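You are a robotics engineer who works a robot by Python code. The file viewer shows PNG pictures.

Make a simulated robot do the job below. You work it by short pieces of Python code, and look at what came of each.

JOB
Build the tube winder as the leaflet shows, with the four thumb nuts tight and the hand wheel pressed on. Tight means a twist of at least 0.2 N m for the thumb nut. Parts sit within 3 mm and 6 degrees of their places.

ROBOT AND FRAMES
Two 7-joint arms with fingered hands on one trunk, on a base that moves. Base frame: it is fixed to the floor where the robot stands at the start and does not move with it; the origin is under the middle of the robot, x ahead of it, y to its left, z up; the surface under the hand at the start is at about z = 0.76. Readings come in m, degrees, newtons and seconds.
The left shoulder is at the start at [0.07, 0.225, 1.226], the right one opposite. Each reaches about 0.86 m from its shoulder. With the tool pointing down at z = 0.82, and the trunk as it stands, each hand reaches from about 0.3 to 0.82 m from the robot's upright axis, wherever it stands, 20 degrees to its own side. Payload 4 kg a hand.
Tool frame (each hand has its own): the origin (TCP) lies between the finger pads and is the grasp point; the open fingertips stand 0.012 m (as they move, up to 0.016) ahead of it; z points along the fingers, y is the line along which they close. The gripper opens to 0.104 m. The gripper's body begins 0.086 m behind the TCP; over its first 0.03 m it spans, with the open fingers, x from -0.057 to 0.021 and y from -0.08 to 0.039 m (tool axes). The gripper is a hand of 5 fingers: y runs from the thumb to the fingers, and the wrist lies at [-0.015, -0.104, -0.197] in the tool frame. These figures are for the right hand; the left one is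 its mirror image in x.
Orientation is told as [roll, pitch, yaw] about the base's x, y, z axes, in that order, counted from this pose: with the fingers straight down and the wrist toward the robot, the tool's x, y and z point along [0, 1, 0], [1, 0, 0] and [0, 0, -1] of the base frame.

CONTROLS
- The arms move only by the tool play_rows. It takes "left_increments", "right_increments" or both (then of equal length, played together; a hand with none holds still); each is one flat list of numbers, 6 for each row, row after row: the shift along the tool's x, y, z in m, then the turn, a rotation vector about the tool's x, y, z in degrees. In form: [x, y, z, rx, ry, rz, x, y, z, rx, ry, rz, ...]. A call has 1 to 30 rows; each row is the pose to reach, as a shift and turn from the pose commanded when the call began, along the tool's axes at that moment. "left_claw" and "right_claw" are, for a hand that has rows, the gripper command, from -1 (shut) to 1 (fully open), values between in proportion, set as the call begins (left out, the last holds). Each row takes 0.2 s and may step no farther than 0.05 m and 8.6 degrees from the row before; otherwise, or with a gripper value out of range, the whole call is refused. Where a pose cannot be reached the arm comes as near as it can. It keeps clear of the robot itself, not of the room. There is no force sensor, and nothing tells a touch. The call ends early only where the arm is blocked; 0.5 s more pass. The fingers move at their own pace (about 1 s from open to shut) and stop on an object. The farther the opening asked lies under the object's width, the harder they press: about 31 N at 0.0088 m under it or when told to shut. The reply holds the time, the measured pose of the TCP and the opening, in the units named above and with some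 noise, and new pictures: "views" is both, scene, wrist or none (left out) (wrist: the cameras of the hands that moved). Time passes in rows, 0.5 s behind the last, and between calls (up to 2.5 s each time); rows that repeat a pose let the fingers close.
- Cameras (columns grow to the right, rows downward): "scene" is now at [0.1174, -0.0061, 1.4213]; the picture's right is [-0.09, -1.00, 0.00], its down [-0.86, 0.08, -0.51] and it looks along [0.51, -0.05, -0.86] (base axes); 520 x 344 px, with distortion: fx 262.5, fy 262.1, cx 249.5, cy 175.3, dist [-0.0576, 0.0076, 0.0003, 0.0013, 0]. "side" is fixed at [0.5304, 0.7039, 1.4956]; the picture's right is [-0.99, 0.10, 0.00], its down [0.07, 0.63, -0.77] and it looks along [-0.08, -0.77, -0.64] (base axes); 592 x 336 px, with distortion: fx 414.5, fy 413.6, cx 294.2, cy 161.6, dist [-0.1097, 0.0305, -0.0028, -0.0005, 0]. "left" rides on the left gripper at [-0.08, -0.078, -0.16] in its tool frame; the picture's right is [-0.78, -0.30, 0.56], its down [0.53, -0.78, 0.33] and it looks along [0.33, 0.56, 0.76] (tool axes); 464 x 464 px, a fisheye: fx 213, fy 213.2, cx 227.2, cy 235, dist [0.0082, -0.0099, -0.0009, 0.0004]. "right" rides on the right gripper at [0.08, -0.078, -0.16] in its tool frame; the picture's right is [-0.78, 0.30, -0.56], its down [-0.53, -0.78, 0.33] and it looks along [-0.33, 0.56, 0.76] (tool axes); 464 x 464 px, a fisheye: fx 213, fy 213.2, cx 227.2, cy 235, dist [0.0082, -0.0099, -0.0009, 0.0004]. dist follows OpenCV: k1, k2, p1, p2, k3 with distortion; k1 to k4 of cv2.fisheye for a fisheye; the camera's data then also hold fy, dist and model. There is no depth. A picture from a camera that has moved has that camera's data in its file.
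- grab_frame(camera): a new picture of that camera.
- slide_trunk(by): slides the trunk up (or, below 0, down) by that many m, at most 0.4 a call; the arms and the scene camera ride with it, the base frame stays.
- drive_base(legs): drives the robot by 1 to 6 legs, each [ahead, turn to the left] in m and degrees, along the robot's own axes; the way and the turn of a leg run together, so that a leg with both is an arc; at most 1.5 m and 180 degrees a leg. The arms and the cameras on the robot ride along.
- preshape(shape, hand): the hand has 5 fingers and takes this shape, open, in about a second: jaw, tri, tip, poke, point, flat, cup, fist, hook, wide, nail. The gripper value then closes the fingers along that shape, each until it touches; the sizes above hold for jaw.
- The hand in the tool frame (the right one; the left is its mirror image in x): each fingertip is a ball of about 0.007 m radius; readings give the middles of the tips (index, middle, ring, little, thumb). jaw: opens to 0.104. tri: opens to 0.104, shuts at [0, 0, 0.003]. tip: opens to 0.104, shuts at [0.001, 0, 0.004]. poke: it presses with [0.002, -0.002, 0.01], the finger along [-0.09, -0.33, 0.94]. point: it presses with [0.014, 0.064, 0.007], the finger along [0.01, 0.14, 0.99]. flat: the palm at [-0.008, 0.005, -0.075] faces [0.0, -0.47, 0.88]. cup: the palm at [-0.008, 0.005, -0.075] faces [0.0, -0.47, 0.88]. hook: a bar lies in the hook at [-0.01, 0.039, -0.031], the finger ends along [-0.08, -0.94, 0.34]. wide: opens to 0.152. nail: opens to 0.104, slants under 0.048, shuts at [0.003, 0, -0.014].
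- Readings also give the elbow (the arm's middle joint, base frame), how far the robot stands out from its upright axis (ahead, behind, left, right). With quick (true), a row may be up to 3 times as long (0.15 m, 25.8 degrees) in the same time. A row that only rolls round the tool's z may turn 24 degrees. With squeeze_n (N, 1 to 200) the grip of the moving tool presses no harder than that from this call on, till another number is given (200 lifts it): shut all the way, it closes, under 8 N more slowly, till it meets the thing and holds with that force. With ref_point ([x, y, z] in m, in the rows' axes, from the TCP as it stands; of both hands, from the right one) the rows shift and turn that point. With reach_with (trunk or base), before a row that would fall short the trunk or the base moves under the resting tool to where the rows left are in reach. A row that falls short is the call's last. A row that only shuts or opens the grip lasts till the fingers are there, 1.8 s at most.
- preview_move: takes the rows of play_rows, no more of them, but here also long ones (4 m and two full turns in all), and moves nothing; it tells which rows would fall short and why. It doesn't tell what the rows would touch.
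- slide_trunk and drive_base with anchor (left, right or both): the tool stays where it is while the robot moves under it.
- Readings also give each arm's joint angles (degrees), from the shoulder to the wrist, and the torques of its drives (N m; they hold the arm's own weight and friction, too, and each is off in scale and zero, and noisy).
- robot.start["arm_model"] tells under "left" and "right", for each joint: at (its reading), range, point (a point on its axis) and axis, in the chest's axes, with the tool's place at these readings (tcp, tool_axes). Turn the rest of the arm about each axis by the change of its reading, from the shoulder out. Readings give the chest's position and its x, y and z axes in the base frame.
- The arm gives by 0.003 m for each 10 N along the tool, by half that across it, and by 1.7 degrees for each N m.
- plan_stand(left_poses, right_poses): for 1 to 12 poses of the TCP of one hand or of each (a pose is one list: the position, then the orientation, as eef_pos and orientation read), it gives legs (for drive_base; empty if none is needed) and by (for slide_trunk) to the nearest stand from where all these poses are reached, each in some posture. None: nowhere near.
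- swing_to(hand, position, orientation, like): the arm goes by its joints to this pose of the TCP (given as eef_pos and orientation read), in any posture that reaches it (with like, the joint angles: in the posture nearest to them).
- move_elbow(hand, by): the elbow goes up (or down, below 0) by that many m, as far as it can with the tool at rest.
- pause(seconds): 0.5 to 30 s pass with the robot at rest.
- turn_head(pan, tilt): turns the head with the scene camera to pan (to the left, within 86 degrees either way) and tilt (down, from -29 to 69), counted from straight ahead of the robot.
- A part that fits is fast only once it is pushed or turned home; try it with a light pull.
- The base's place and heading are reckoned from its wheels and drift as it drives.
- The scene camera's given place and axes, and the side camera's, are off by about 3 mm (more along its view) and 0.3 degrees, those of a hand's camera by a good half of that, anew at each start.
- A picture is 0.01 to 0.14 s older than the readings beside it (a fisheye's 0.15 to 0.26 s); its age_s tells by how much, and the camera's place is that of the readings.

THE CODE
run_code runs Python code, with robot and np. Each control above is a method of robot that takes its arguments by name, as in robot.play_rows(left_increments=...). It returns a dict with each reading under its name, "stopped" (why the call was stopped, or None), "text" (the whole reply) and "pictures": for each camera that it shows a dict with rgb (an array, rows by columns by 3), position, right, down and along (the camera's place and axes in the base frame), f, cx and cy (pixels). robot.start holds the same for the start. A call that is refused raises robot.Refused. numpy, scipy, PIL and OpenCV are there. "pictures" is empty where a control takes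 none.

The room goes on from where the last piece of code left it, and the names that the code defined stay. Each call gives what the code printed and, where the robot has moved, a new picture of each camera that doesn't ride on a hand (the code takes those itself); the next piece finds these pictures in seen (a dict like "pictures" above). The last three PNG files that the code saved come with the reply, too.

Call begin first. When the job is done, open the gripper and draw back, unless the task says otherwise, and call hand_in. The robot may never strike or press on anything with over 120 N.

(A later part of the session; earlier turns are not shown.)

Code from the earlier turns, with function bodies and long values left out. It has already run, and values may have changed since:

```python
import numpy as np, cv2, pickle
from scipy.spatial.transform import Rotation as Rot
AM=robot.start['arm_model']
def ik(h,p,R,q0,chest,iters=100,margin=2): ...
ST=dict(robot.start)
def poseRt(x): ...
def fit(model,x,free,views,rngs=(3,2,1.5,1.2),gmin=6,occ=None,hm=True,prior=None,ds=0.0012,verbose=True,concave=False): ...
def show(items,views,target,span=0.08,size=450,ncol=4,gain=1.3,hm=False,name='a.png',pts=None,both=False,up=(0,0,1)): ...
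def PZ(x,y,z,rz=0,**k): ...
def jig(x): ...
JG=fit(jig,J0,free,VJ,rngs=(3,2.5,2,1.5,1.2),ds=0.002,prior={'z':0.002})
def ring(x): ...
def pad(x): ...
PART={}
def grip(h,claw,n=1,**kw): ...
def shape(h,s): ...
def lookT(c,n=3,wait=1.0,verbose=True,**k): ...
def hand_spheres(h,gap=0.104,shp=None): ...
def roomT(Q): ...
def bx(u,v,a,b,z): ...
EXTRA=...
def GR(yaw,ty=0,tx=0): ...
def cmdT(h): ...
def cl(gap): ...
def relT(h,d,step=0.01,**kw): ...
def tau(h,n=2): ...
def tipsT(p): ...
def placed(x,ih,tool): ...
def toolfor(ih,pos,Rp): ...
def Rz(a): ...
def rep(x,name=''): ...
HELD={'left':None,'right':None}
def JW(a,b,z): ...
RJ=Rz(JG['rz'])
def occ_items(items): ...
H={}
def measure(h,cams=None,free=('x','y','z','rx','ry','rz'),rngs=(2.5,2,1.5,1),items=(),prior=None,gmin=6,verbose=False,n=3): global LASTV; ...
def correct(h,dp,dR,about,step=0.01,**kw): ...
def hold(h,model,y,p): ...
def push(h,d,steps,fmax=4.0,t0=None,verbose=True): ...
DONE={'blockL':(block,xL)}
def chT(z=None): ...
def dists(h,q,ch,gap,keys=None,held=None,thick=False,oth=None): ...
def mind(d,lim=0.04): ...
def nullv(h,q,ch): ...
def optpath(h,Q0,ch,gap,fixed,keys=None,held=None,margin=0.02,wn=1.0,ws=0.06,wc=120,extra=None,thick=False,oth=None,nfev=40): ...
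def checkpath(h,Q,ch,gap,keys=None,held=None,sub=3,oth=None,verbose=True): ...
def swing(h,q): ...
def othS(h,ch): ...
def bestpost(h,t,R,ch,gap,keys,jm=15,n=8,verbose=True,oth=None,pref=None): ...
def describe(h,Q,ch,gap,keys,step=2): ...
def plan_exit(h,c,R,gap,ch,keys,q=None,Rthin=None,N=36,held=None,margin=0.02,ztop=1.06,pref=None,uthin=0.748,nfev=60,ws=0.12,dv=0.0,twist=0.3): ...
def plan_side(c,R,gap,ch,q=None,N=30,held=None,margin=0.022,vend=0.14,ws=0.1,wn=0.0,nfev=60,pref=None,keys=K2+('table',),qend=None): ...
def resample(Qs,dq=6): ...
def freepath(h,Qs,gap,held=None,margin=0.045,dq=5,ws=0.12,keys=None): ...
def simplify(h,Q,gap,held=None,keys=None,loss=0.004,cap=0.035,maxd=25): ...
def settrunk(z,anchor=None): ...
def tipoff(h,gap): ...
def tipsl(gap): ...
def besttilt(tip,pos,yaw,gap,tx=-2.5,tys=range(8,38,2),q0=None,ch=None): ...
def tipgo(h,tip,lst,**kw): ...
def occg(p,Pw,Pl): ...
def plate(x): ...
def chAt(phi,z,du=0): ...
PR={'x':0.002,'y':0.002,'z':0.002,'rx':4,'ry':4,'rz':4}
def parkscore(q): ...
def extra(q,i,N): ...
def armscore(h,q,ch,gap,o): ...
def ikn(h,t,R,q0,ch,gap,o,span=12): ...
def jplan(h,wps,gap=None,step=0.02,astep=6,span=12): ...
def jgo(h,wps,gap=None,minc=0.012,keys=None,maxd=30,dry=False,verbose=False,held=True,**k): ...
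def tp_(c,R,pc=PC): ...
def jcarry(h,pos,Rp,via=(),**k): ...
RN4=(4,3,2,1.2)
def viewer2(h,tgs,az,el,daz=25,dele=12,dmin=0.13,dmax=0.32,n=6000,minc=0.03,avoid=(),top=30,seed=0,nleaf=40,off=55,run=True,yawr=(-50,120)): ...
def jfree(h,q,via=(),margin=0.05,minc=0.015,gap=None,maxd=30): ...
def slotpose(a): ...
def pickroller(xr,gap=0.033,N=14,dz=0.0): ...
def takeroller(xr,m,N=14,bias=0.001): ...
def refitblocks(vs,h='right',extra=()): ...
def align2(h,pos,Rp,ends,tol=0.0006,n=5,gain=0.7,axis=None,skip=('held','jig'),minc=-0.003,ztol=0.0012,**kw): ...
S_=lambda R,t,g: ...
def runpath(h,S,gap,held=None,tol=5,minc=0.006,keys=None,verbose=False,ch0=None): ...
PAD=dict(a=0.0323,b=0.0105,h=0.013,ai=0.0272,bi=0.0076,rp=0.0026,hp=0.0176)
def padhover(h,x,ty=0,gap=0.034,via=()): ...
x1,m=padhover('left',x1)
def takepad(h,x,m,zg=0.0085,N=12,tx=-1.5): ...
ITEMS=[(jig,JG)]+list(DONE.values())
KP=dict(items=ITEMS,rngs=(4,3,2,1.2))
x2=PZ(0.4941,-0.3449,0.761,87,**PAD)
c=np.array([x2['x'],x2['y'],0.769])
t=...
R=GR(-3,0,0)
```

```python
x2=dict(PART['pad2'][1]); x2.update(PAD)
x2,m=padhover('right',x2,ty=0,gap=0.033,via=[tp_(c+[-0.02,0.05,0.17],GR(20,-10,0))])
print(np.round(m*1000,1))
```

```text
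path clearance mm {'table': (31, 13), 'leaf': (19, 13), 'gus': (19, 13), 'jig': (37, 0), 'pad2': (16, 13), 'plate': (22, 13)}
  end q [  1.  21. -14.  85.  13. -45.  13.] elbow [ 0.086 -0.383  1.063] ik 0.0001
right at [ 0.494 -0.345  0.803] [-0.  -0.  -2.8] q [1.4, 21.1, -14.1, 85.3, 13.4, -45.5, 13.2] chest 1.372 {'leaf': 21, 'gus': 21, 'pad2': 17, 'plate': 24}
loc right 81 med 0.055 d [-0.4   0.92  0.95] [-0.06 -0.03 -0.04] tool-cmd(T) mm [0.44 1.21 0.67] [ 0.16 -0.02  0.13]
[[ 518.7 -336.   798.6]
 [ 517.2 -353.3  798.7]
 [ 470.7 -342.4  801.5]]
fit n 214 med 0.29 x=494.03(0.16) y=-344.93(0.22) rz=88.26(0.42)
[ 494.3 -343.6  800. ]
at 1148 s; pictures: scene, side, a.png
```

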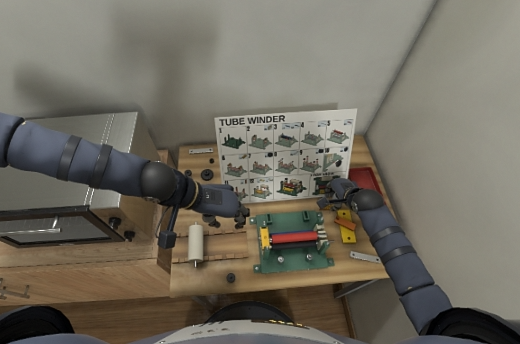

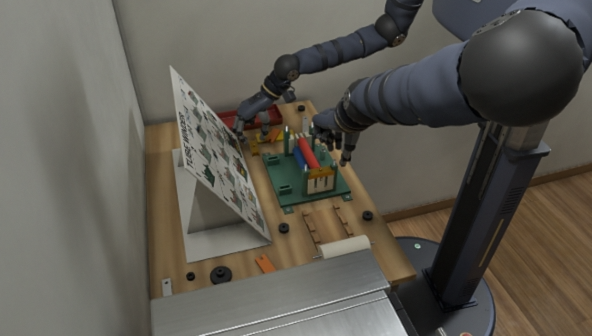

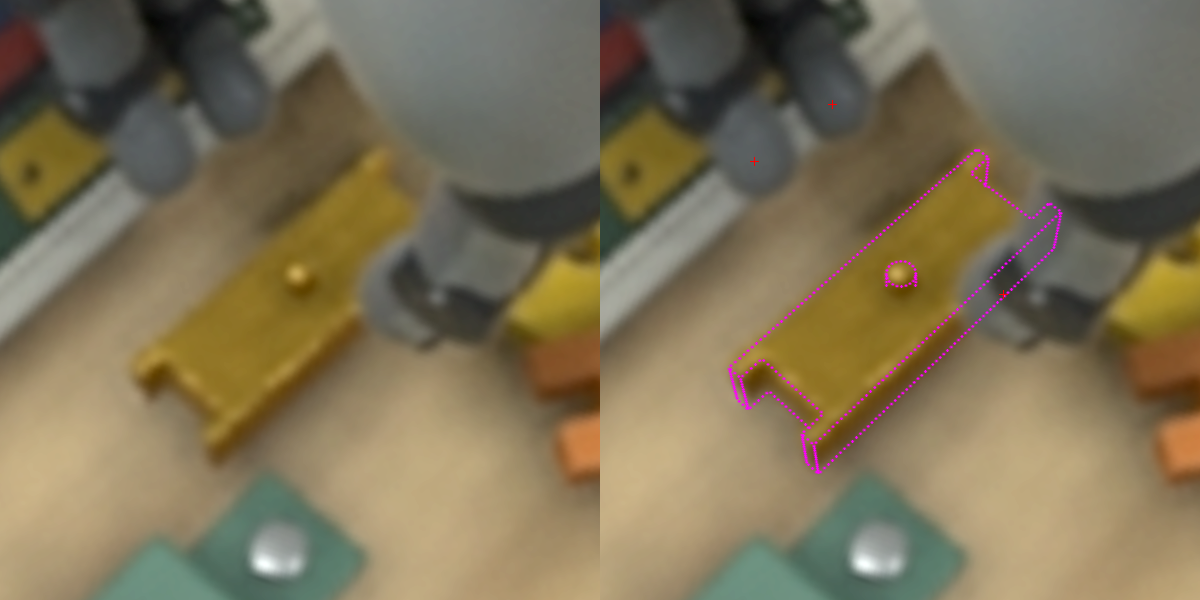

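```python
ih=takepad('right',x2,m); print(ih)
EXTRA.pop('pad2',None)
y,vs,ch=measure('right',cams=['right'],**KP); rep(y); print(ch)
show([(pad,y)],vs,poseRt(y)[1],0.11,600,2,gain=1.4,both=True)
```

```text
right pos [ 0.5477 -0.2595  0.7729] ori [ 0.2 -1.3  6.9] err mm [-0.3 -0.2  0.9] deg [0.2 0.2 0.2] gap 0.0153 q [1.8, 19.7, -14.7, 78.7, 12.3, -38.4, 12.4] elb [0.1516, -0.3559, 1.0568] t 1151.7
loc right 70 med 0.056 d [0.39 0.58 0.68] [ 0.04 -0.   -0.02] tool-cmd(T) mm [-0.22  1.13  1.07] [0.05 0.22 0.09]
fit n 171 med 0.44 x=492.87(0.28) y=-345.12(0.22) rz=86.86(0.67)
(array([-0.    , -0.0025,  0.012 ]), array([[ 1.    ,  0.0069,  0.0007],
       [ 0.0069, -0.9997,  0.0223],
       [ 0.0009, -0.0223, -0.9998]]))
 at [ 493.32 -345.08  789.92] rpy [-0.39 -0.95 86.37]
0.00038822521867378125
at 1155 s; pictures: scene, side, a.png
```

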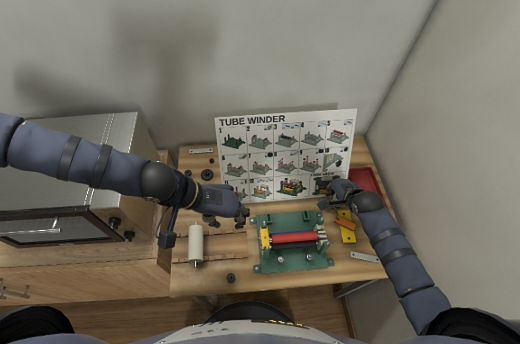

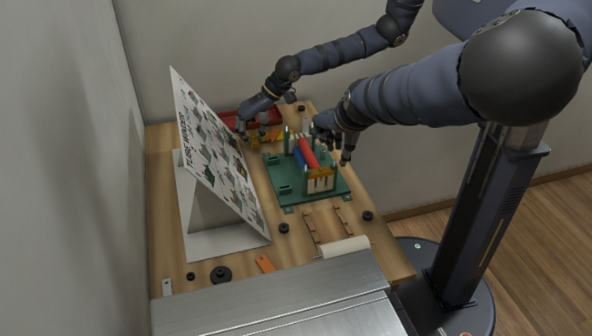

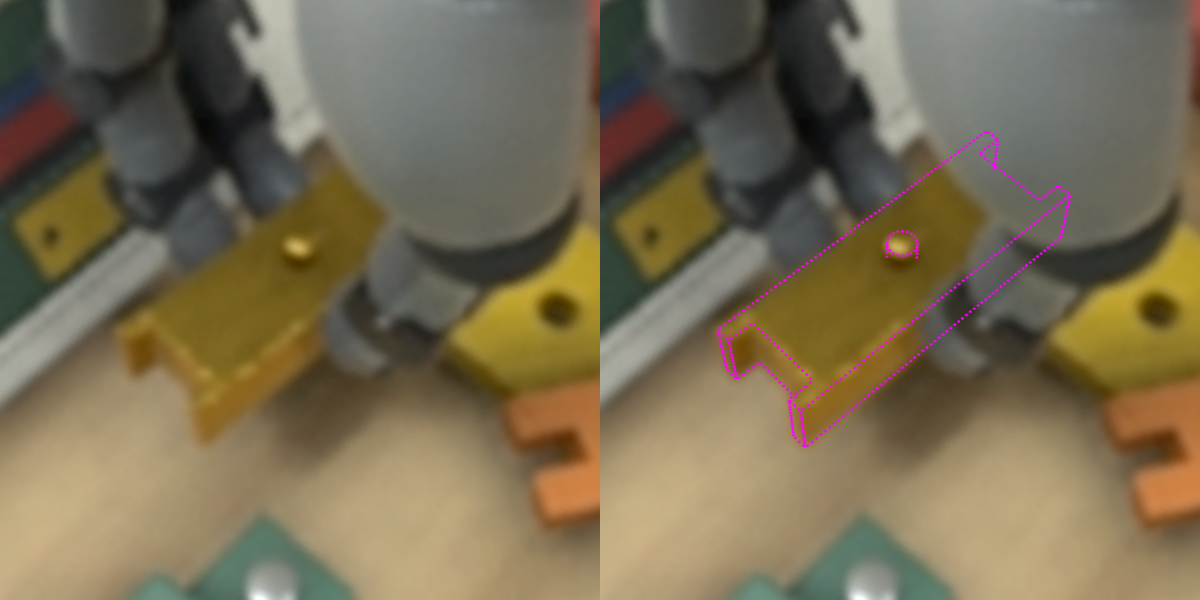

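```python
seatPR=JW(0,-JG['pv'],0.8335); RpR=RJ@Rz(180)
ih=H['right'][2]
wps=[toolfor(ih,[0.490,-0.345,0.89],Rz(90)),toolfor(ih,[0.44,-0.31,0.92],Rz(135)),toolfor(ih,seatPR+[0,0,0.075],RpR),toolfor(ih,seatPR+[0,0,0.055],RpR)]
jgo('right',wps,step=0.03,astep=8,minc=0.008)
tg=[seatPR+[0.03,0,0.03],seatPR+[-0.03,0,0.03],seatPR+[0.03,0,0.0],seatPR+[-0.03,0,0.0]]
q=viewer2('left',tg,120,20,avoid=[toolfor(ih,seatPR,RpR)])
```

```text
path clearance mm {'table': (30, 0), 'leaf': (27, 0), 'gus': (27, 0), 'jig': (15, 16), 'plate': (24, 0)}
  end q [  2.  30. -12. 100.  67. -87. -80.] elbow [ 0.085 -0.433  1.086] ik 0.0
right at [ 0.378 -0.278  0.9  ] [-0.9 -0.9 91.1] q [1.8, 30.0, -11.3, 100.9, 66.9, -87.7, -79.8] chest 1.3694 {'jig': 14}
viewer d 0.186 az 101 el 29 at [ 0.499 -0.185  0.835] [ 28.   0. -85.] [ 33.   7. -75.  73.  16. -36. -15.]
path clearance mm {}
left at [ 0.499 -0.185  0.835] [ 28.    0.3 -85.5] q [32.5, 7.1, -74.3, 72.6, 15.6, -35.6, -16.3] chest 1.372 {}
at 1163 s; pictures: scene, side
```

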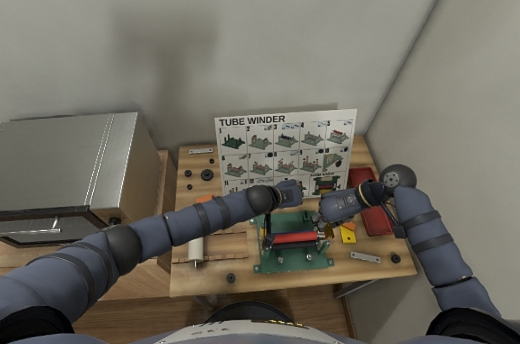

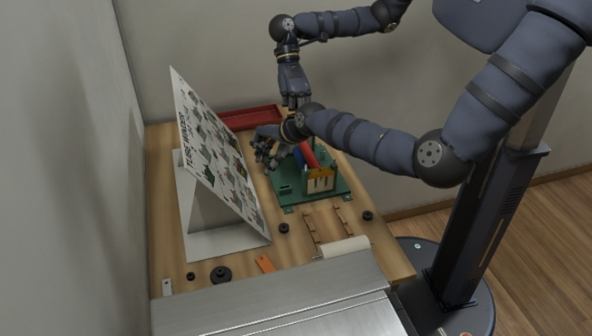

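```python
print(AM['right']['range'])
ok,y,vs=align2('right',seatPR+[0,0,0.044],RpR,[[0.03,0,0],[-0.03,0,0]],**KP)
print(ok,ST['right_joint angles'])
show([(pad,y),(jig,JG)],vs,seatPR+[0,0,0.035],0.12,600,2,gain=1.4,both=True)
```

```text
[[-66.0, 170.0], [-23.0, 147.0], [-147.0, 147.0], [2.0, 144.0], [-164.0, 164.0], [-115.0, 115.0], [-172.0, 172.0]]
  need mm [ -0.18  -0.96 -10.36] deg [ 0.83  0.2  -0.19] ends [[-0.2, -0.9, -10.3], [-0.2, -1.1, -10.5]] in-hand 0.41 [47, 69]
  need mm [-1.06  0.11 -0.26] deg [-0.13  0.67 -0.28] ends [[-1.1, 0.3, 0.1], [-1.1, -0.0, -0.6]] in-hand 0.36 [46, 69]
  need mm [0.04 0.15 0.28] deg [-0.03  0.42  0.26] ends [[0.0, 0.0, 0.5], [0.0, 0.3, 0.1]] in-hand 0.21 [45, 69]
True [1.9, 29.6, -11.5, 98.2, 67.6, -87.0, -81.2]
at 1167 s; pictures: scene, side, a.png
```

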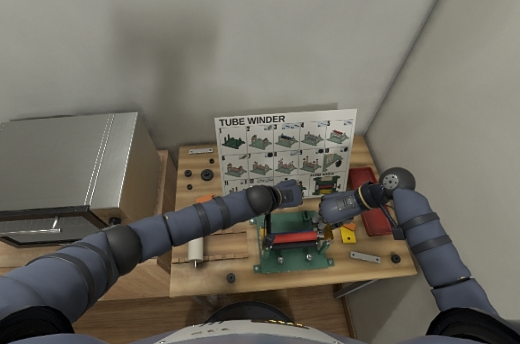

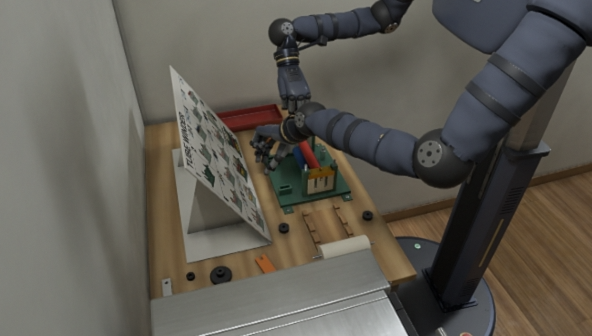

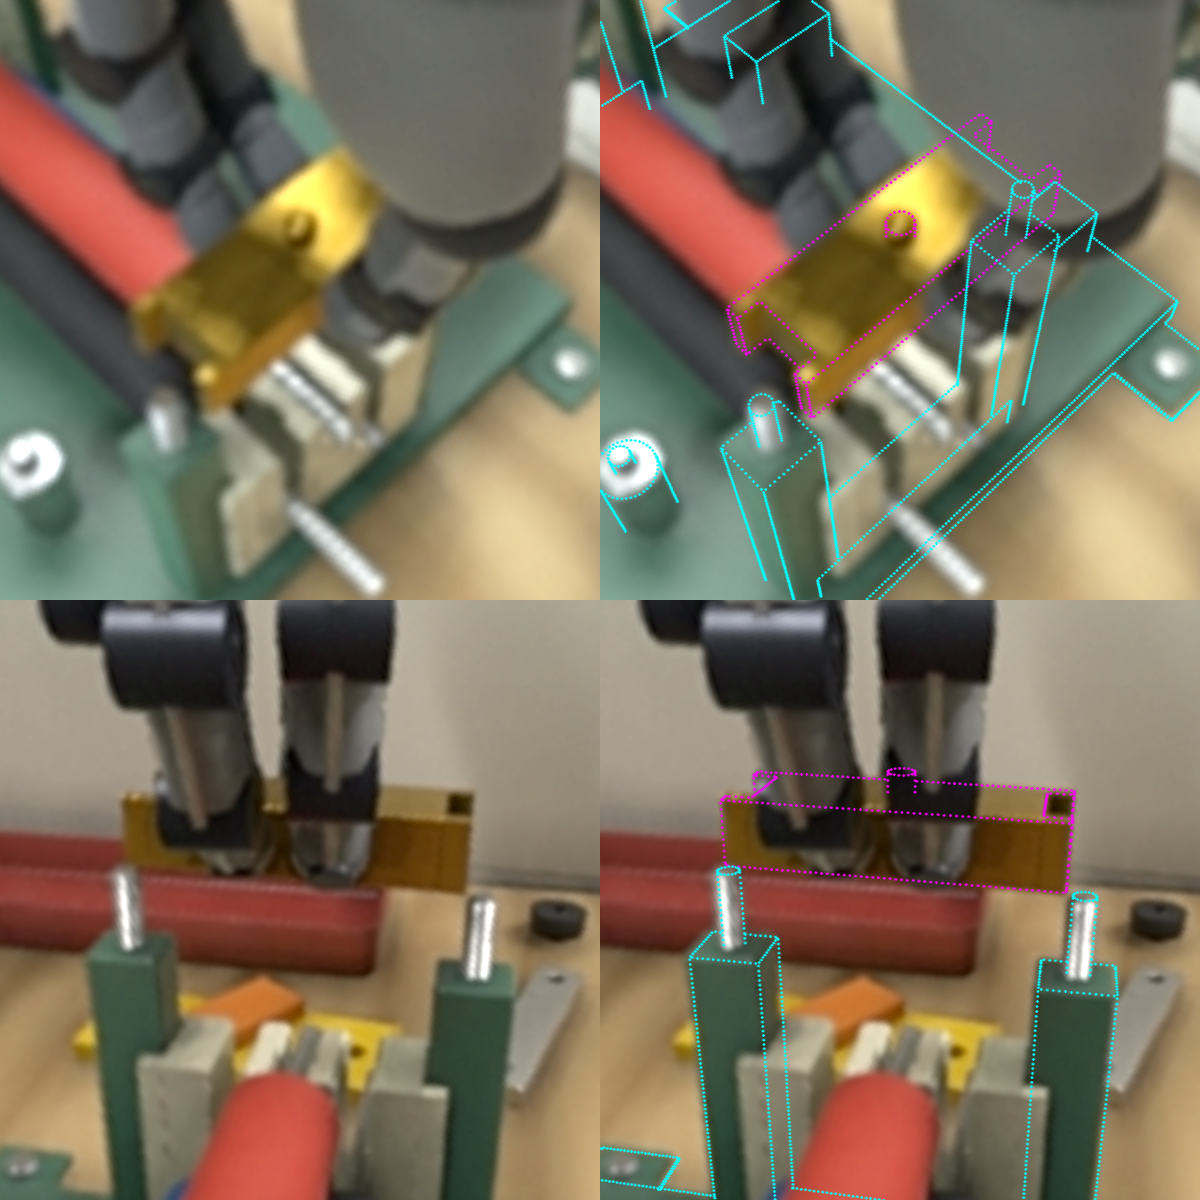

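```python
print(push('right',[0,0,-1],[0.005,0.005,0.005,0.0045],fmax=4))
ok,y,vs=align2('right',seatPR+[0,0,0.0245],RpR,[[0.03,0,0],[-0.03,0,0]],**KP)
print(ok)
if ok:
    t0=tau('right',2)
    print(push('right',[0,0,-1],[0.002,0.002,0.002,0.002,0.002],fmax=3.5,t0=t0))
    y,vs,ch=measure('right',**KP); rep(y)
show([(pad,y),(jig,JG)],vs,seatPR+[0,0,0.022],0.12,600,2,gain=1.4,both=True)
```

```text
5.0 mm F [-0.1 -0.3  0.7] lag [ 1.9 -0.5  0.1] gap 0.0141
  10.0 mm F [-0.  -0.2  0.2] lag [ 0.5 -0.5  0.7] gap 0.0141
  15.0 mm F [ 0.2  0.1 -0.4] lag [ 0.5 -0.1  1.7] gap 0.0141
  19.5 mm F [ 0.  -0.3  0.2] lag [-0.4 -0.1  0.2] gap 0.0141
(True, 0.0195)
  need mm [-0.03  0.51  0.44] deg [ 0.25 -0.17 -0.21] ends [[-0.0, 0.6, 0.3], [-0.0, 0.4, 0.5]] in-hand 0.55 [41, 69]
  need mm [-0.82  0.59  0.29] deg [ 0.44  0.05 -0.72] ends [[-0.8, 1.0, 0.3], [-0.8, 0.2, 0.3]] in-hand 0.8 [41, 68]
  need mm [ 0.59 -0.87 -0.2 ] deg [ 0.26  0.03 -0.42] ends [[0.6, -0.6, -0.2], [0.6, -1.1, -0.2]] in-hand 0.56 [39, 68]
  need mm [ 0.6  -0.81 -0.19] deg [ 0.38 -0.03 -0.41] ends [[0.6, -0.6, -0.2], [0.6, -1.0, -0.2]] in-hand 0.03 [40, 68]
  need mm [0.07 0.16 0.23] deg [-0.27  0.68  0.55] ends [[0.1, -0.1, 0.6], [0.1, 0.4, -0.1]] in-hand 0.61 [38, 69]
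True
  2.0 mm F [-0.3  0.   0.1] lag [-0.4  1.7  0.6] gap 0.0145
  4.0 mm F [-0.6  0.3 -2.7] lag [-0.1  1.6  2. ] gap 0.0133
  6.0 mm F [ 0.  -0.3  0.1] lag [1.2 1.3 0.8] gap 0.0127
  8.0 mm F [-0.2  0.2 -0.2] lag [0.7 1.1 1.3] gap 0.0131
  10.0 mm F [-0.4 -0.7 -0.3] lag [1.9 1.  1.4] gap 0.0134
(True, 0.01)
 at [ 378.62 -280.33  848.24] rpy [ -1.21   0.77 179.95]
at 1187 s; pictures: scene, side, a.png
```

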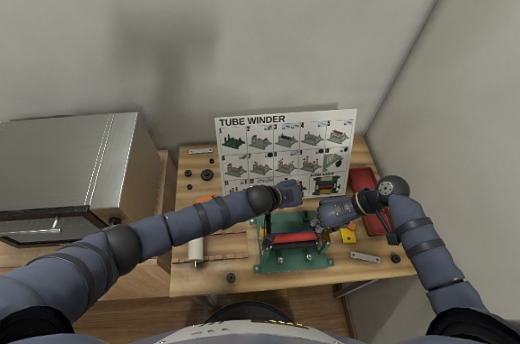

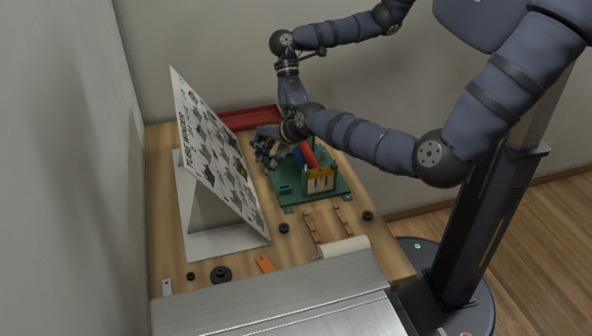

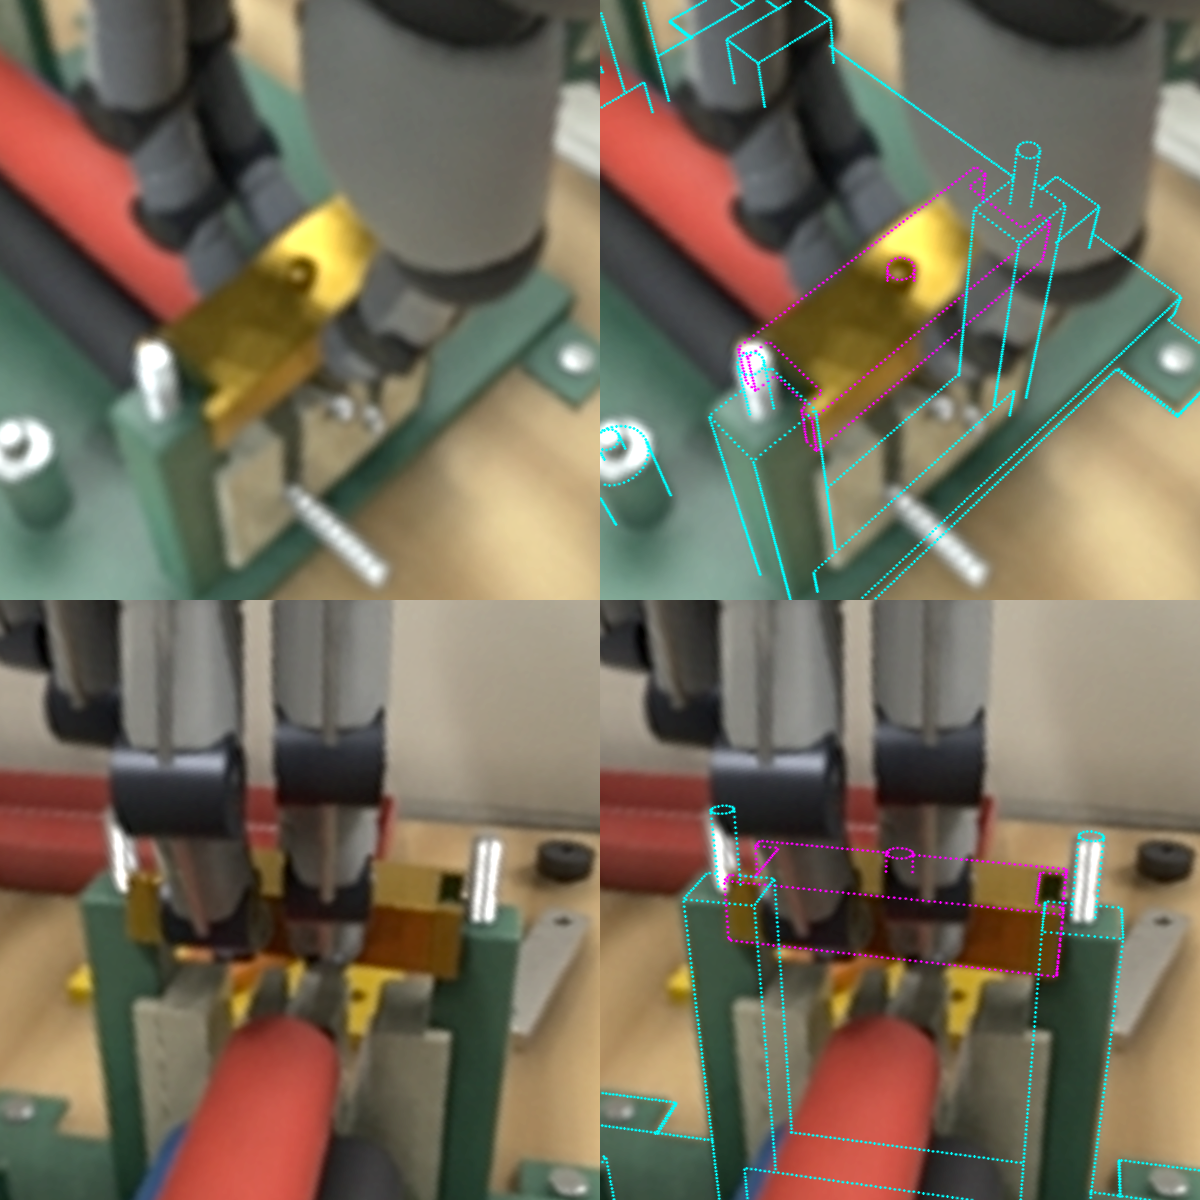

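```python
print(push('right',[0,0,-1],[0.003,0.003,0.003,0.002,0.0015,0.001,0.001,0.001,0.001],fmax=2.8,t0=t0))
y,vs,ch=measure('right',**KP); rep(y)
if y['z']<0.8375:
    grip('right',cl(0.027),2)
    HELD['right']=None; H['right']=None
    print(push('right',[0,0,1],[0.003,0.004],fmax=6))
    grip('right',cl(0.034),1)
    relT('right',[0,0,0.035],step=0.008,minc=-0.02,skip=('jig','rolls','black','held'),quiet=True)
    vs=[lookT('right'),lookT('left')]
    y=dict(y); y['z']=0.8335
    y=fit(pad,y,['x','y','z','rx','ry','rz'],vs,rngs=(4,3,2,1.2),prior=PR,occ=occ_items(ITEMS)); rep(y)
show([(pad,y),(jig,JG)],vs,seatPR+[0,0,0.015],0.12,600,2,gain=1.4,both=True)
```

```text
3.0 mm F [ 0.3 -1.7 -0.4] lag [ 1.6 -0.3  2.2] gap 0.0139
  6.0 mm F [-0.  -2.5 -0.7] lag [ 0.2 -0.5  0.5] gap 0.0135
  9.0 mm F [-0.6 -2.3 -0.8] lag [0.9 0.2 0.2] gap 0.0135
  11.0 mm F [-0.2 -2.2 -1. ] lag [ 0.3 -1.2  1.5] gap 0.0147
  12.5 mm F [-1.8 -0.9 -4.1] lag [-0.8 -0.7  1. ] gap 0.0146
(False, 0.0125)
 at [ 378.22 -280.62  836.73] rpy [  -0.45    0.04 -179.82]
right pos [ 0.4201 -0.2141  0.8492] ori [-0.3 -2.8 99. ] err mm [-0.5 -0.8  1.2] deg [0.2 0.1 0. ] gap 0.0265 q [1.5, 27.8, -12.5, 90.8, 67.3, -82.4, -87.0] elb [0.1542, -0.4051, 1.0772] t 1194.3
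  3.0 mm F [ 0.1 -0.2  2.6] lag [-1.6  0.3  1.1] gap 0.0273
  7.0 mm F [ 0.  -0.1  2.6] lag [0.3 0.1 1. ] gap 0.0273
(True, 0.007)
right pos [ 0.4208 -0.2132  0.856 ] ori [-0.3 -2.7 99. ] err mm [0.2 0.1 1. ] deg [0.1 0.  0. ] gap 0.0335 q [1.5, 28.2, -12.3, 91.9, 67.5, -83.0, -86.0] elb [0.1551, -0.3991, 1.0802] t 1198.5
loc right 43 med 0.042 d [ 0.88  0.36 -1.13] [-0.06  0.05 -0.04] tool-cmd(T) mm [ 0.73  1.33 -0.98] [ 0.06  0.03 -0.04]
loc left 69 med 0.065 d [ 0.23  0.37 -0.67] [-0.12  0.05  0.05] tool-cmd(T) mm [ 0.73  0.21 -0.01] [ 0.02 -0.27 -0.09]
fit n 383 med 0.17 x=378.13(0.12) y=-280.62(0.14) z=833.96(0.09) rx=-3.20(0.49) ry=0.74(0.26) rz=0.16(0.29)
 at [ 378.13 -280.62  833.96] rpy [   1.9    -0.   -179.76]
at 1202 s; pictures: scene, side, a.png
```

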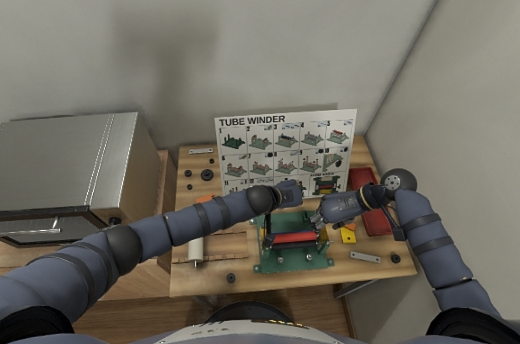

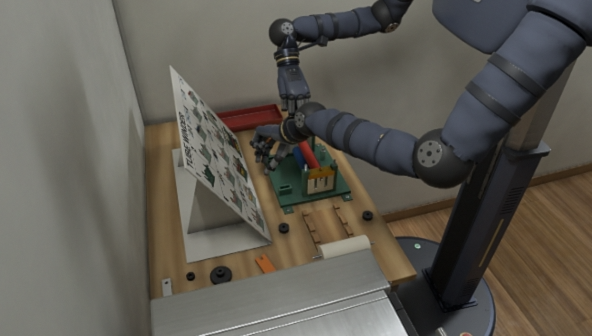

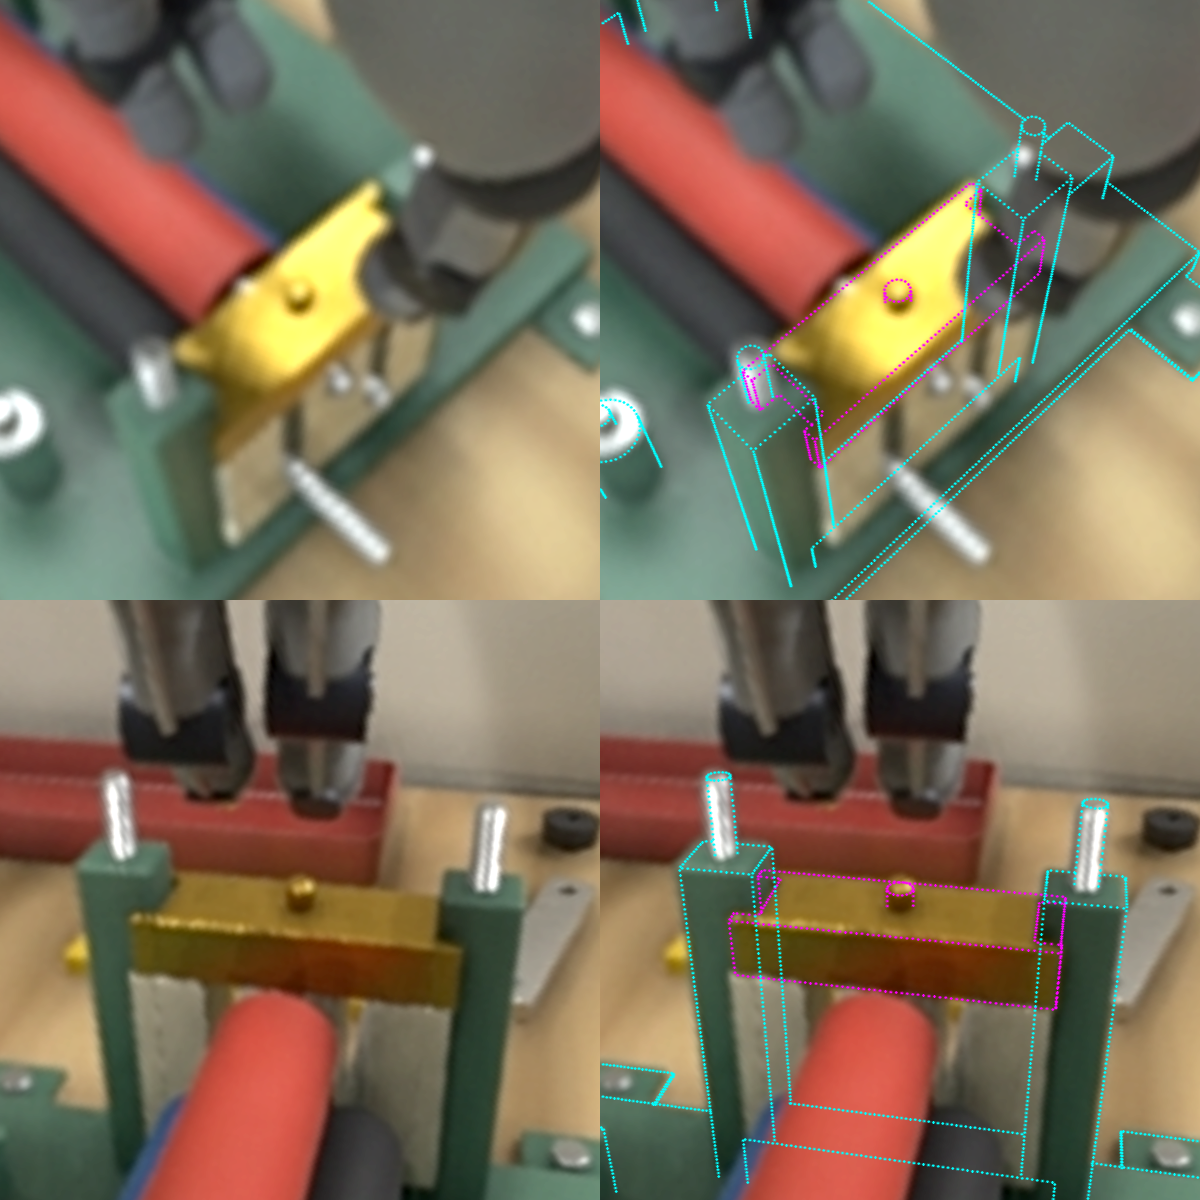

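```python
DONE['padR']=(pad,dict(y)); ITEMS=[(jig,JG)]+list(DONE.values()); KP=dict(items=ITEMS,rngs=(4,3,2,1.2))
EXTRA['jig'].append(([0.345,-0.2917,0.76],[0.411,-0.2697,0.847]))
def cylbox(k,h=None):
    x=PART[k][1]; r=x['r']*0.92; return ([x['x']-r,x['y']-r,0.76],[x['x']+r,x['y']+r,0.761+(h or x['h'])])
for k in ['nut1','nut2','nut3','nut4','buf1','buf2']: EXTRA[k]=[cylbox(k)]
w=PART['wheel'][1]; EXTRA['wheel']=[cylbox('wheel'),bx(w['x'],w['y'],0.008,0.008,0.782)]
def segboxes(x,n=4):
    R,t=poseRt(x); o=[]
    for s in np.linspace(-x['a']+x['b'],x['a']-x['b'],n): c=t+R[:,0]*s; o.append(bx(c[0],c[1],x['b']*1.1,x['b']*1.1,t[2]+x['h']))
    return o
for k in ['bar1','bar2','fork1']: EXTRA[k]=segboxes(PART[k][1],5)
t,R=cmdT('right'); jgo('right',[(t+[0,0,0.03],R),(t+[0.0,-0.03,0.08],GR(45,0,0))],minc=0.005)
ch=chT()
for k in ['buf1','buf2']:
    x=PART[k][1]; c=np.array([x['x'],x['y'],0.7688])
    for yaw in range(-90,61,15):
        t,R=tp_(c,GR(yaw)); S=hand_spheres('left',0.03,'tip'); d={kk:v-S[:,3] for kk,v in roomT(S[:,:3]@R.T+t).items() if kk not in (k,'table')}
        q,e=ik('left',t,R,[33,7,-75,73,16,-36,-15],ch,margin=6)
        print(k,yaw,mind(d,0.03),round(e,4),np.round(q),{kk:v for kk,v in mind(dists('left',q,ch,0.03),0.03).items() if kk in('oven','rolls','leaf','self','back')})
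```

```text
path clearance mm {'jig': (28, 0)}
  end q [-12.  27.   5. 123.  52. -80. -37.] elbow [ 0.017 -0.417  1.081] ik 0.0
right at [ 0.377 -0.31   0.97 ] [-0. -0. 45.] q [-11.6, 26.6, 5.5, 122.5, 52.0, -80.3, -37.3] chest 1.3711 {}
buf1 -90 {} 0.0805 [  54.    4.  -67.    8.  109.  -49. -107.] {'leaf': 20}
buf1 -75 {'wheel': 26} 0.0639 [ 53.   4. -64.   8. 109. -42. -97.] {}
buf1 -60 {'wheel': 20, 'bar1': 27} 0.0477 [ 52.   4. -61.   8. 105. -35. -84.] {}
buf1 -45 {'leaf': 30, 'wheel': 15, 'bar1': 21} 0.0331 [ 51.   2. -57.   8.  97. -27. -68.] {}
buf1 -30 {'leaf': 8, 'wheel': 12, 'bar1': 16} 0.0215 [ 50.   1. -53.   8.  79. -20. -43.] {'leaf': 29}
buf1 -15 {'leaf': -5, 'wheel': 10, 'bar1': 11} 0.0145 [ 49.  -2. -42.   8.  39. -17.  -3.] {'leaf': 8}
buf1 0 {'leaf': -20, 'gus': 17, 'wheel': 9, 'bar1': 10} 0.0131 [ 48.  -5. -30.   8.  -3. -21.  37.] {'leaf': -6}
buf1 15 {'leaf': -5, 'gus': -2, 'wheel': 10, 'bar1': 10} 0.0178 [ 48.  -7. -23.   8. -27. -28.  64.] {'leaf': -21}
buf1 30 {'leaf': -18, 'gus': 4, 'wheel': 14, 'bar1': 12} 0.0276 [ 48.  -9. -18.   8. -37. -37.  81.] {'leaf': -16}
buf1 45 {'leaf': -26, 'gus': 22, 'wheel': 19, 'bar1': 15} 0.0411 [ 49. -11. -15.   8. -41. -46.  94.] {'leaf': -12}
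buf1 60 {'leaf': -40, 'gus': 1, 'wheel': 25, 'bar1': 20} 0.0567 [ 49. -13.  -2.   8. -51. -53. 104.] {'leaf': -11}
buf2 -90 {'oven': -23, 'wheel': 23} 0.0124 [  50.   12.  -71.    8.  118.  -60. -115.] {'oven': -20}
buf2 -75 {'oven': -23, 'wheel': 17} 0.0001 [ 46.  18. -69.  23. 115. -49. -97.] {'oven': -26}
buf2 -60 {'oven': -16, 'nut3': 28, 'wheel': 13} 0.0001 [ 42.  26. -70.  40. 107. -34. -73.] {'oven': -31}
buf2 -45 {'oven': -3, 'nut3': 26, 'wheel': 13} 0.0 [ 40.  30. -71.  50.  88. -24. -40.] {'oven': -26}
buf2 -30 {'oven': 16, 'nut3': 20, 'wheel': 18} 0.0 [ 32.  29. -58.  57.  49. -26.  -2.] {'oven': -21}
buf2 -15 {'nut3': 13, 'wheel': 24} 0.0 [ 23.  22. -41.  61.  22. -34.  19.] {'oven': -10}
buf2 0 {'nut3': 11, 'fork1': 25} 0.0001 [ 18.  15. -28.  63.   2. -41.  34.] {'oven': 18}
buf2 15 {'nut3': 11, 'fork1': 22} 0.0 [ 17.   7. -19.  62. -15. -47.  47.] {}
buf2 30 {'leaf': 25, 'nut3': 13, 'fork1': 21} 0.0 [ 18.  -1. -12.  59. -29. -53.  60.] {'leaf': 25}
buf2 45 {'leaf': -2, 'nut3': 17, 'fork1': 23} 0.0 [ 21.  -6.  -6.  52. -40. -59.  74.] {'leaf': -2, 'self': 18}
buf2 60 {'leaf': -17, 'nut3': 23, 'fork1': 27} 0.0 [ 27. -10.  -2.  43. -48. -65.  89.] {'leaf': -17, 'self': 13}
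at 1204 s; pictures: scene, side
```

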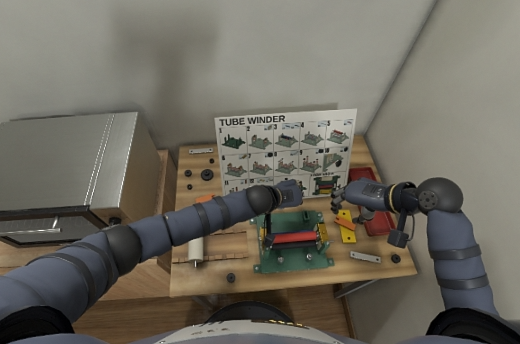

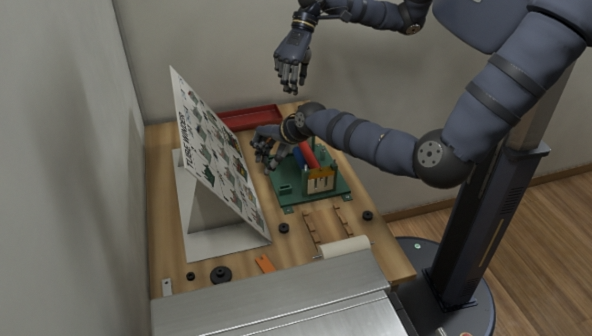

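```python
for z in (1.30,1.24,1.18):
    ch=chT(z)
    for k,yaws in [('buf1',(-60,-45,-35)),('buf2',(-15,0,15))]:
        x=PART[k][1]; c=np.array([x['x'],x['y'],0.7688])
        for yaw in yaws:
            t,R=tp_(c,GR(yaw))
            q,e=ik('left',t,R,[33,7,-75,73,16,-36,-15],ch,margin=6)
            if e<1e-3:
                shp=ST['left_shape']
                for _ in range(4): q,e=ikn('left',t,R,q,ch,0.03,othS('left',ch))
            print(z,k,yaw,round(e,4),np.round(q),{kk:v for kk,v in mind(dists('left',q,ch,0.03),0.04).items() if kk in('oven','rolls','leaf','self','back')})
```

```text
1.3 buf1 -60 0.0147 [ 58.   4. -61.   8. 101. -43. -78.] {}
1.3 buf1 -45 0.0 [ 52.   3. -23.  16.  55. -40. -57.] {'back': 34, 'leaf': 30}
1.3 buf1 -35 0.0 [ 45.   4. -20.  30.  39. -40. -36.] {'back': 38, 'leaf': 14}
1.3 buf2 -15 0.0 [ 14.   8.  -8.  78.  14. -54.  -6.] {'oven': 17}
1.3 buf2 0 0.0 [ 12.  -2.   1.  79.  -5. -55.   5.] {'self': 33}
1.3 buf2 15 0.0 [ 13.  -0.  -6.  78. -17. -58.  31.] {'self': 37}
1.24 buf1 -60 0.0 [ 66.  14. -96.  28. 127. -40. -64.] {'back': 30, 'oven': 26}
1.24 buf1 -45 0.0 [ 65.  20. -94.  43. 101. -30. -29.] {'back': 34, 'oven': 16, 'leaf': 30}
1.24 buf1 -35 0.0 [ 63.  22. -90.  49.  78. -29.  -1.] {'back': 38, 'oven': 13, 'leaf': 14}
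1.24 buf2 -15 0.0 [ 14.  10.  -7.  88.  14. -64.  -3.] {'oven': 14}
1.24 buf2 0 0.0 [ 13.  -1.  -1.  89.  -4. -66.   6.] {'self': 37}
1.24 buf2 15 0.0 [ 14.   0.  -6.  89. -15. -69.  28.] {'self': 38}
1.18 buf1 -60 0.0 [ 72.  23. -96.  44. 117. -40. -50.] {'back': 30, 'oven': -3}
1.18 buf1 -45 0.0 [ 70.  26. -92.  55.  91. -35. -16.] {'back': 34, 'oven': -10, 'leaf': 30}
1.18 buf1 -35 0.0 [ 41.   8. -18.  60.  30. -63. -21.] {'back': 38, 'oven': 15, 'leaf': 14}
1.18 buf2 -15 0.0 [ 17.  11.  -7.  96.  14. -74.  -1.] {'oven': 8}
1.18 buf2 0 0.0 [ 15.   1.  -2.  98.  -3. -76.   6.] {}
1.18 buf2 15 0.0 [ 17.   5. -11.  97. -11. -80.  30.] {}
at 1204 s; pictures: none, as the robot has not moved
```

```python
ch=chT(); t,R=tp_([0.52,0.09,0.93],GR(-20))
q,e=ik('left',t,R,[15,10,-10,95,14,-54,-6],ch,margin=6)
for _ in range(3): q,e=ikn('left',t,R,q,ch,0.03,othS('left',ch))
print(np.round(q),e,mind(dists('left',q,ch,0.03)))
jfree('left',q)
shape('left','tip'); grip('left',cl(0.029),1,quiet=True)
for h in ('left','right'):
    t,R=cmdT(h); q,e=ik(h,t,R,ST[h+'_joint angles'],chT(1.27),margin=4); print(h,e,np.round(q),mind(dists(h,q,chT(1.27),0.03),0.06))
```

```text
[  2.  10. -11. 109.  12. -72.  -1.] 5.968222212753008e-06 {}
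path clearance mm {}
left at [0.52  0.09  0.934] [  0.   0. -20.] q [2.3, 11.6, -11.4, 109.6, 12.4, -72.0, 0.3] chest 1.3704 {}
left 2.3990944914747087e-06 [ 11.  12. -10. 121.  15. -91.   3.] {}
right 2.2157987307582337e-06 [ -2.  31.   9. 133.  59. -95. -24.] {}
at 1211 s; pictures: scene, side
```

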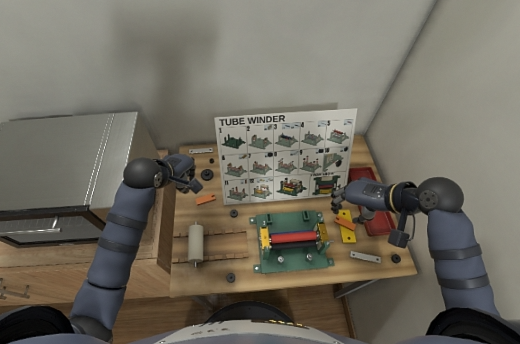

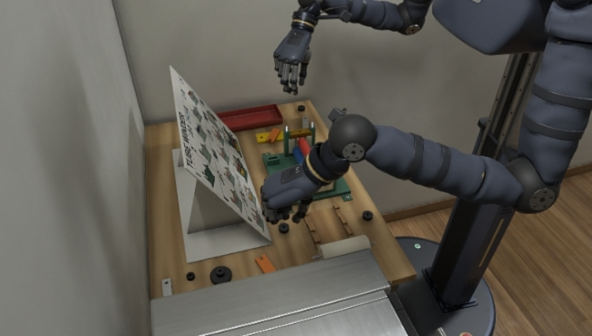

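```python
BUF=dict(r=0.0085,h=0.0085,ri=0.0036)
def smallhover(h,model,x,R,gap,zg,via=(),up=0.028,free=('x','y'),span=0.07,minc=0.006):
    c=np.array([x['x'],x['y'],x['z']+zg])
    grip(h,cl(gap),1,quiet=True)
    jgo(h,list(via)+[tp_(c+[0,0,0.08],R),tp_(c+[0,0,up],R)],gap=gap,step=0.03,astep=8,minc=minc)
    p=lookT(h); tp=tipsT(p)[[0,4]]; print(np.round(tp*1000,1))
    x=fit(model,x,list(free),[p],rngs=(4,3,2,1.2))
    show([(model,x)],[p],c,span,600,2,gain=1.6,both=True,pts=list(tp))
    return x,tp,p
xb=dict(PART['buf2'][1]); xb.update(BUF)
xb,tp,p=smallhover('left',ring,xb,GR(8),0.029,0.0078)
```

```text
path clearance mm {'table': (28, 6), 'nut3': (29, 6), 'buf2': (23, 6), 'fork1': (37, 6), 'self': (35, 6)}
  end q [ 13.  -1.  -3.  70. -13. -48.  21.] elbow [0.201 0.167 1.054] ik 0.0
left at [0.609 0.125 0.8  ] [-0. -0.  8.] q [13.2, 0.0, -3.8, 69.8, -12.3, -47.7, 22.1] chest 1.3715 {'table': 28, 'nut3': 28, 'buf2': 23}
loc left 7 med 0.051 d [0.57 1.75 0.  ] [0.01 0.04 0.02] tool-cmd(T) mm [-0.68  0.65 -0.31] [-0.09 -0.06  0.01]
[[630.3 128.4 796.4]
 [585.  122.  797.5]]
fit n 74 med 0.15 x=609.07(0.27) y=124.43(0.27)
at 1215 s; pictures: scene, side, a.png
```

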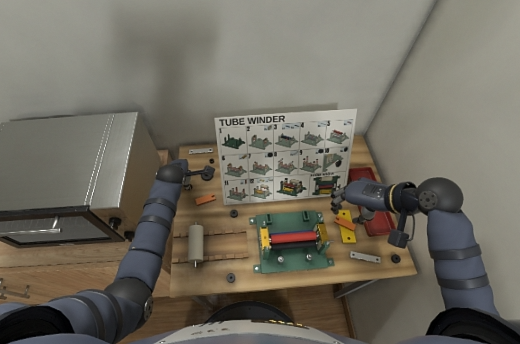

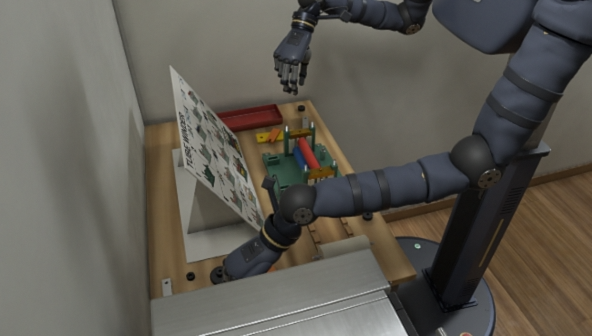

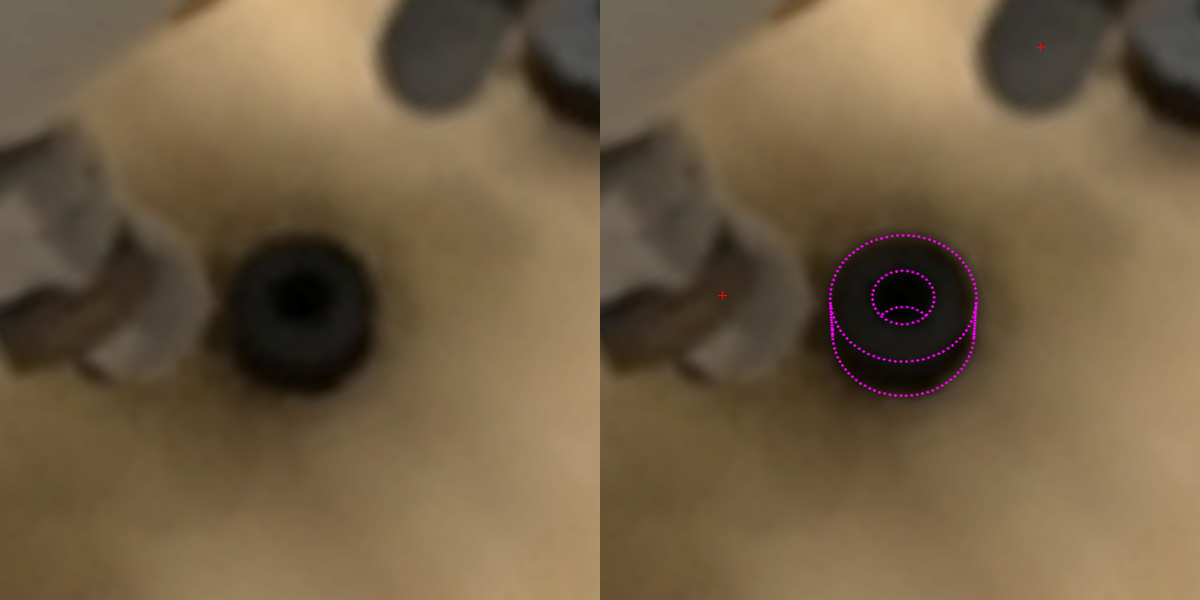

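```python
def smalltake(h,model,x,tp,N=7,zt=0.0076,skip=(),shift=0.0005,lift=0.03,touch=True):
    t,R=cmdT(h); m=tp.mean(0); d=tp[0]-tp[1]; a=np.arctan2(d[2],np.hypot(*d[:2])); ax=np.cross(d,[0,0,1]); ax/=np.linalg.norm(ax)
    dR=Rot.from_rotvec(-a*ax).as_matrix(); tg=np.array([x['x'],x['y'],x['z']+zt+0.003])+shift*R[:,1]
    correct(h,tg-m,dR,m,step=0.007,minc=-0.003,skip=skip)
    p=lookT(h); tp=tipsT(p)[[0,4]]; x=fit(model,x,['x','y'],[p],rngs=(3,2,1.2),prior=PR); m=tp.mean(0)
    e=np.array([x['x'],x['y'],x['z']+zt+0.003])+shift*R[:,1]-m; print('miss',np.round(e*1000,1),np.round(tp*1000,1))
    if np.hypot(*e[:2])>0.0009: correct(h,np.r_[e[:2]*0.8,0],np.eye(3),m,minc=-0.003,skip=skip)
    dz=0.003-e[2]
    if touch:
        ok,tot=push(h,[0,0,-1],[max(dz-0.001,0.0005),0.001,0.0007,0.0007],fmax=1.8)
        if not ok: relT(h,[0,0,0.0006],minc=-0.01,skip=skip,quiet=True)
    else: relT(h,[0,0,-dz],minc=-0.01,skip=skip,quiet=True)
    grip(h,-1,1,squeeze_n=4,quiet=True); grip(h,-1,2,squeeze_n=N)
    p=lookT(h); y=fit(model,x,['x','y'],[p],rngs=RN4,prior=PR); hold(h,model,y,p); print(np.round(tipsT(p)[[0,4]]*1000,1))
    relT(h,[0,0,lift],step=0.008,minc=-0.01,skip=tuple(skip)+('held',),quiet=True)
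    p=lookT(h); y=placed(y,H[h][2],p['true']); print('gap',ST[h+'_finger_gap'])
    show([(model,y)],[p],poseRt(y)[1],0.07,600,2,gain=1.6,both=True,pts=list(tipsT(p)[[0,4]]))
    return y
y=smalltake('left',ring,xb,tp,N=7,skip=('buf2',))
```

```text
loc left 4 med 0 d [0. 0. 0.] [0. 0. 0.] tool-cmd(T) mm [ 0.39  0.83 -0.43] [-0.14 -0.04 -0.05]
fit n 50 med 0.16 x=609.41(0.35) y=123.41(0.33)
miss [-0.7 -1.2  0.1] [[633.3 127.8 771.5]
 [588.  121.5 771.5]]
  1.9 mm F [-1.   0.1  1.5] lag [0.8 0.  0.9] gap 0.0307
  2.9 mm F [ 0.4  0.6 -0.2] lag [-1.7 -0.8  1.6] gap 0.0307
  3.6 mm F [-1.   0.5 -1.4] lag [-1.7 -1.   2.7] gap 0.0281
  4.3 mm F [ 2.6 -0.3 -4.6] lag [-1.6 -0.9  3. ] gap 0.0302
left pos [0.5833 0.223  0.7728] ori [-0.2 -1.3 17.5] err mm [0.  0.4 1.5] deg [-0.2 -0.  -0.1] gap 0.0112 q [16.3, 9.5, -21.4, 63.2, -9.5, -43.4, 40.5] elb [0.1834, 0.2503, 1.0627] t 1225.4
loc left 4 med 0 d [0. 0. 0.] [0. 0. 0.] tool-cmd(T) mm [-1.3   1.56  1.23] [-0.09  0.06 -0.15]
fit n 22 med 1.06 x=610.40(1.18) y=123.41(0.72)
[[619.9 125.5 768.4]
 [593.9 122.4 769.8]]
loc left 7 med 0.06 d [1.25 0.22 0.42] [-0.05  0.03  0.02] tool-cmd(T) mm [-0.23  0.42  0.79] [-0.03 -0.06 -0.04]
gap 0.0107
at 1229 s; pictures: scene, side, a.png
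```

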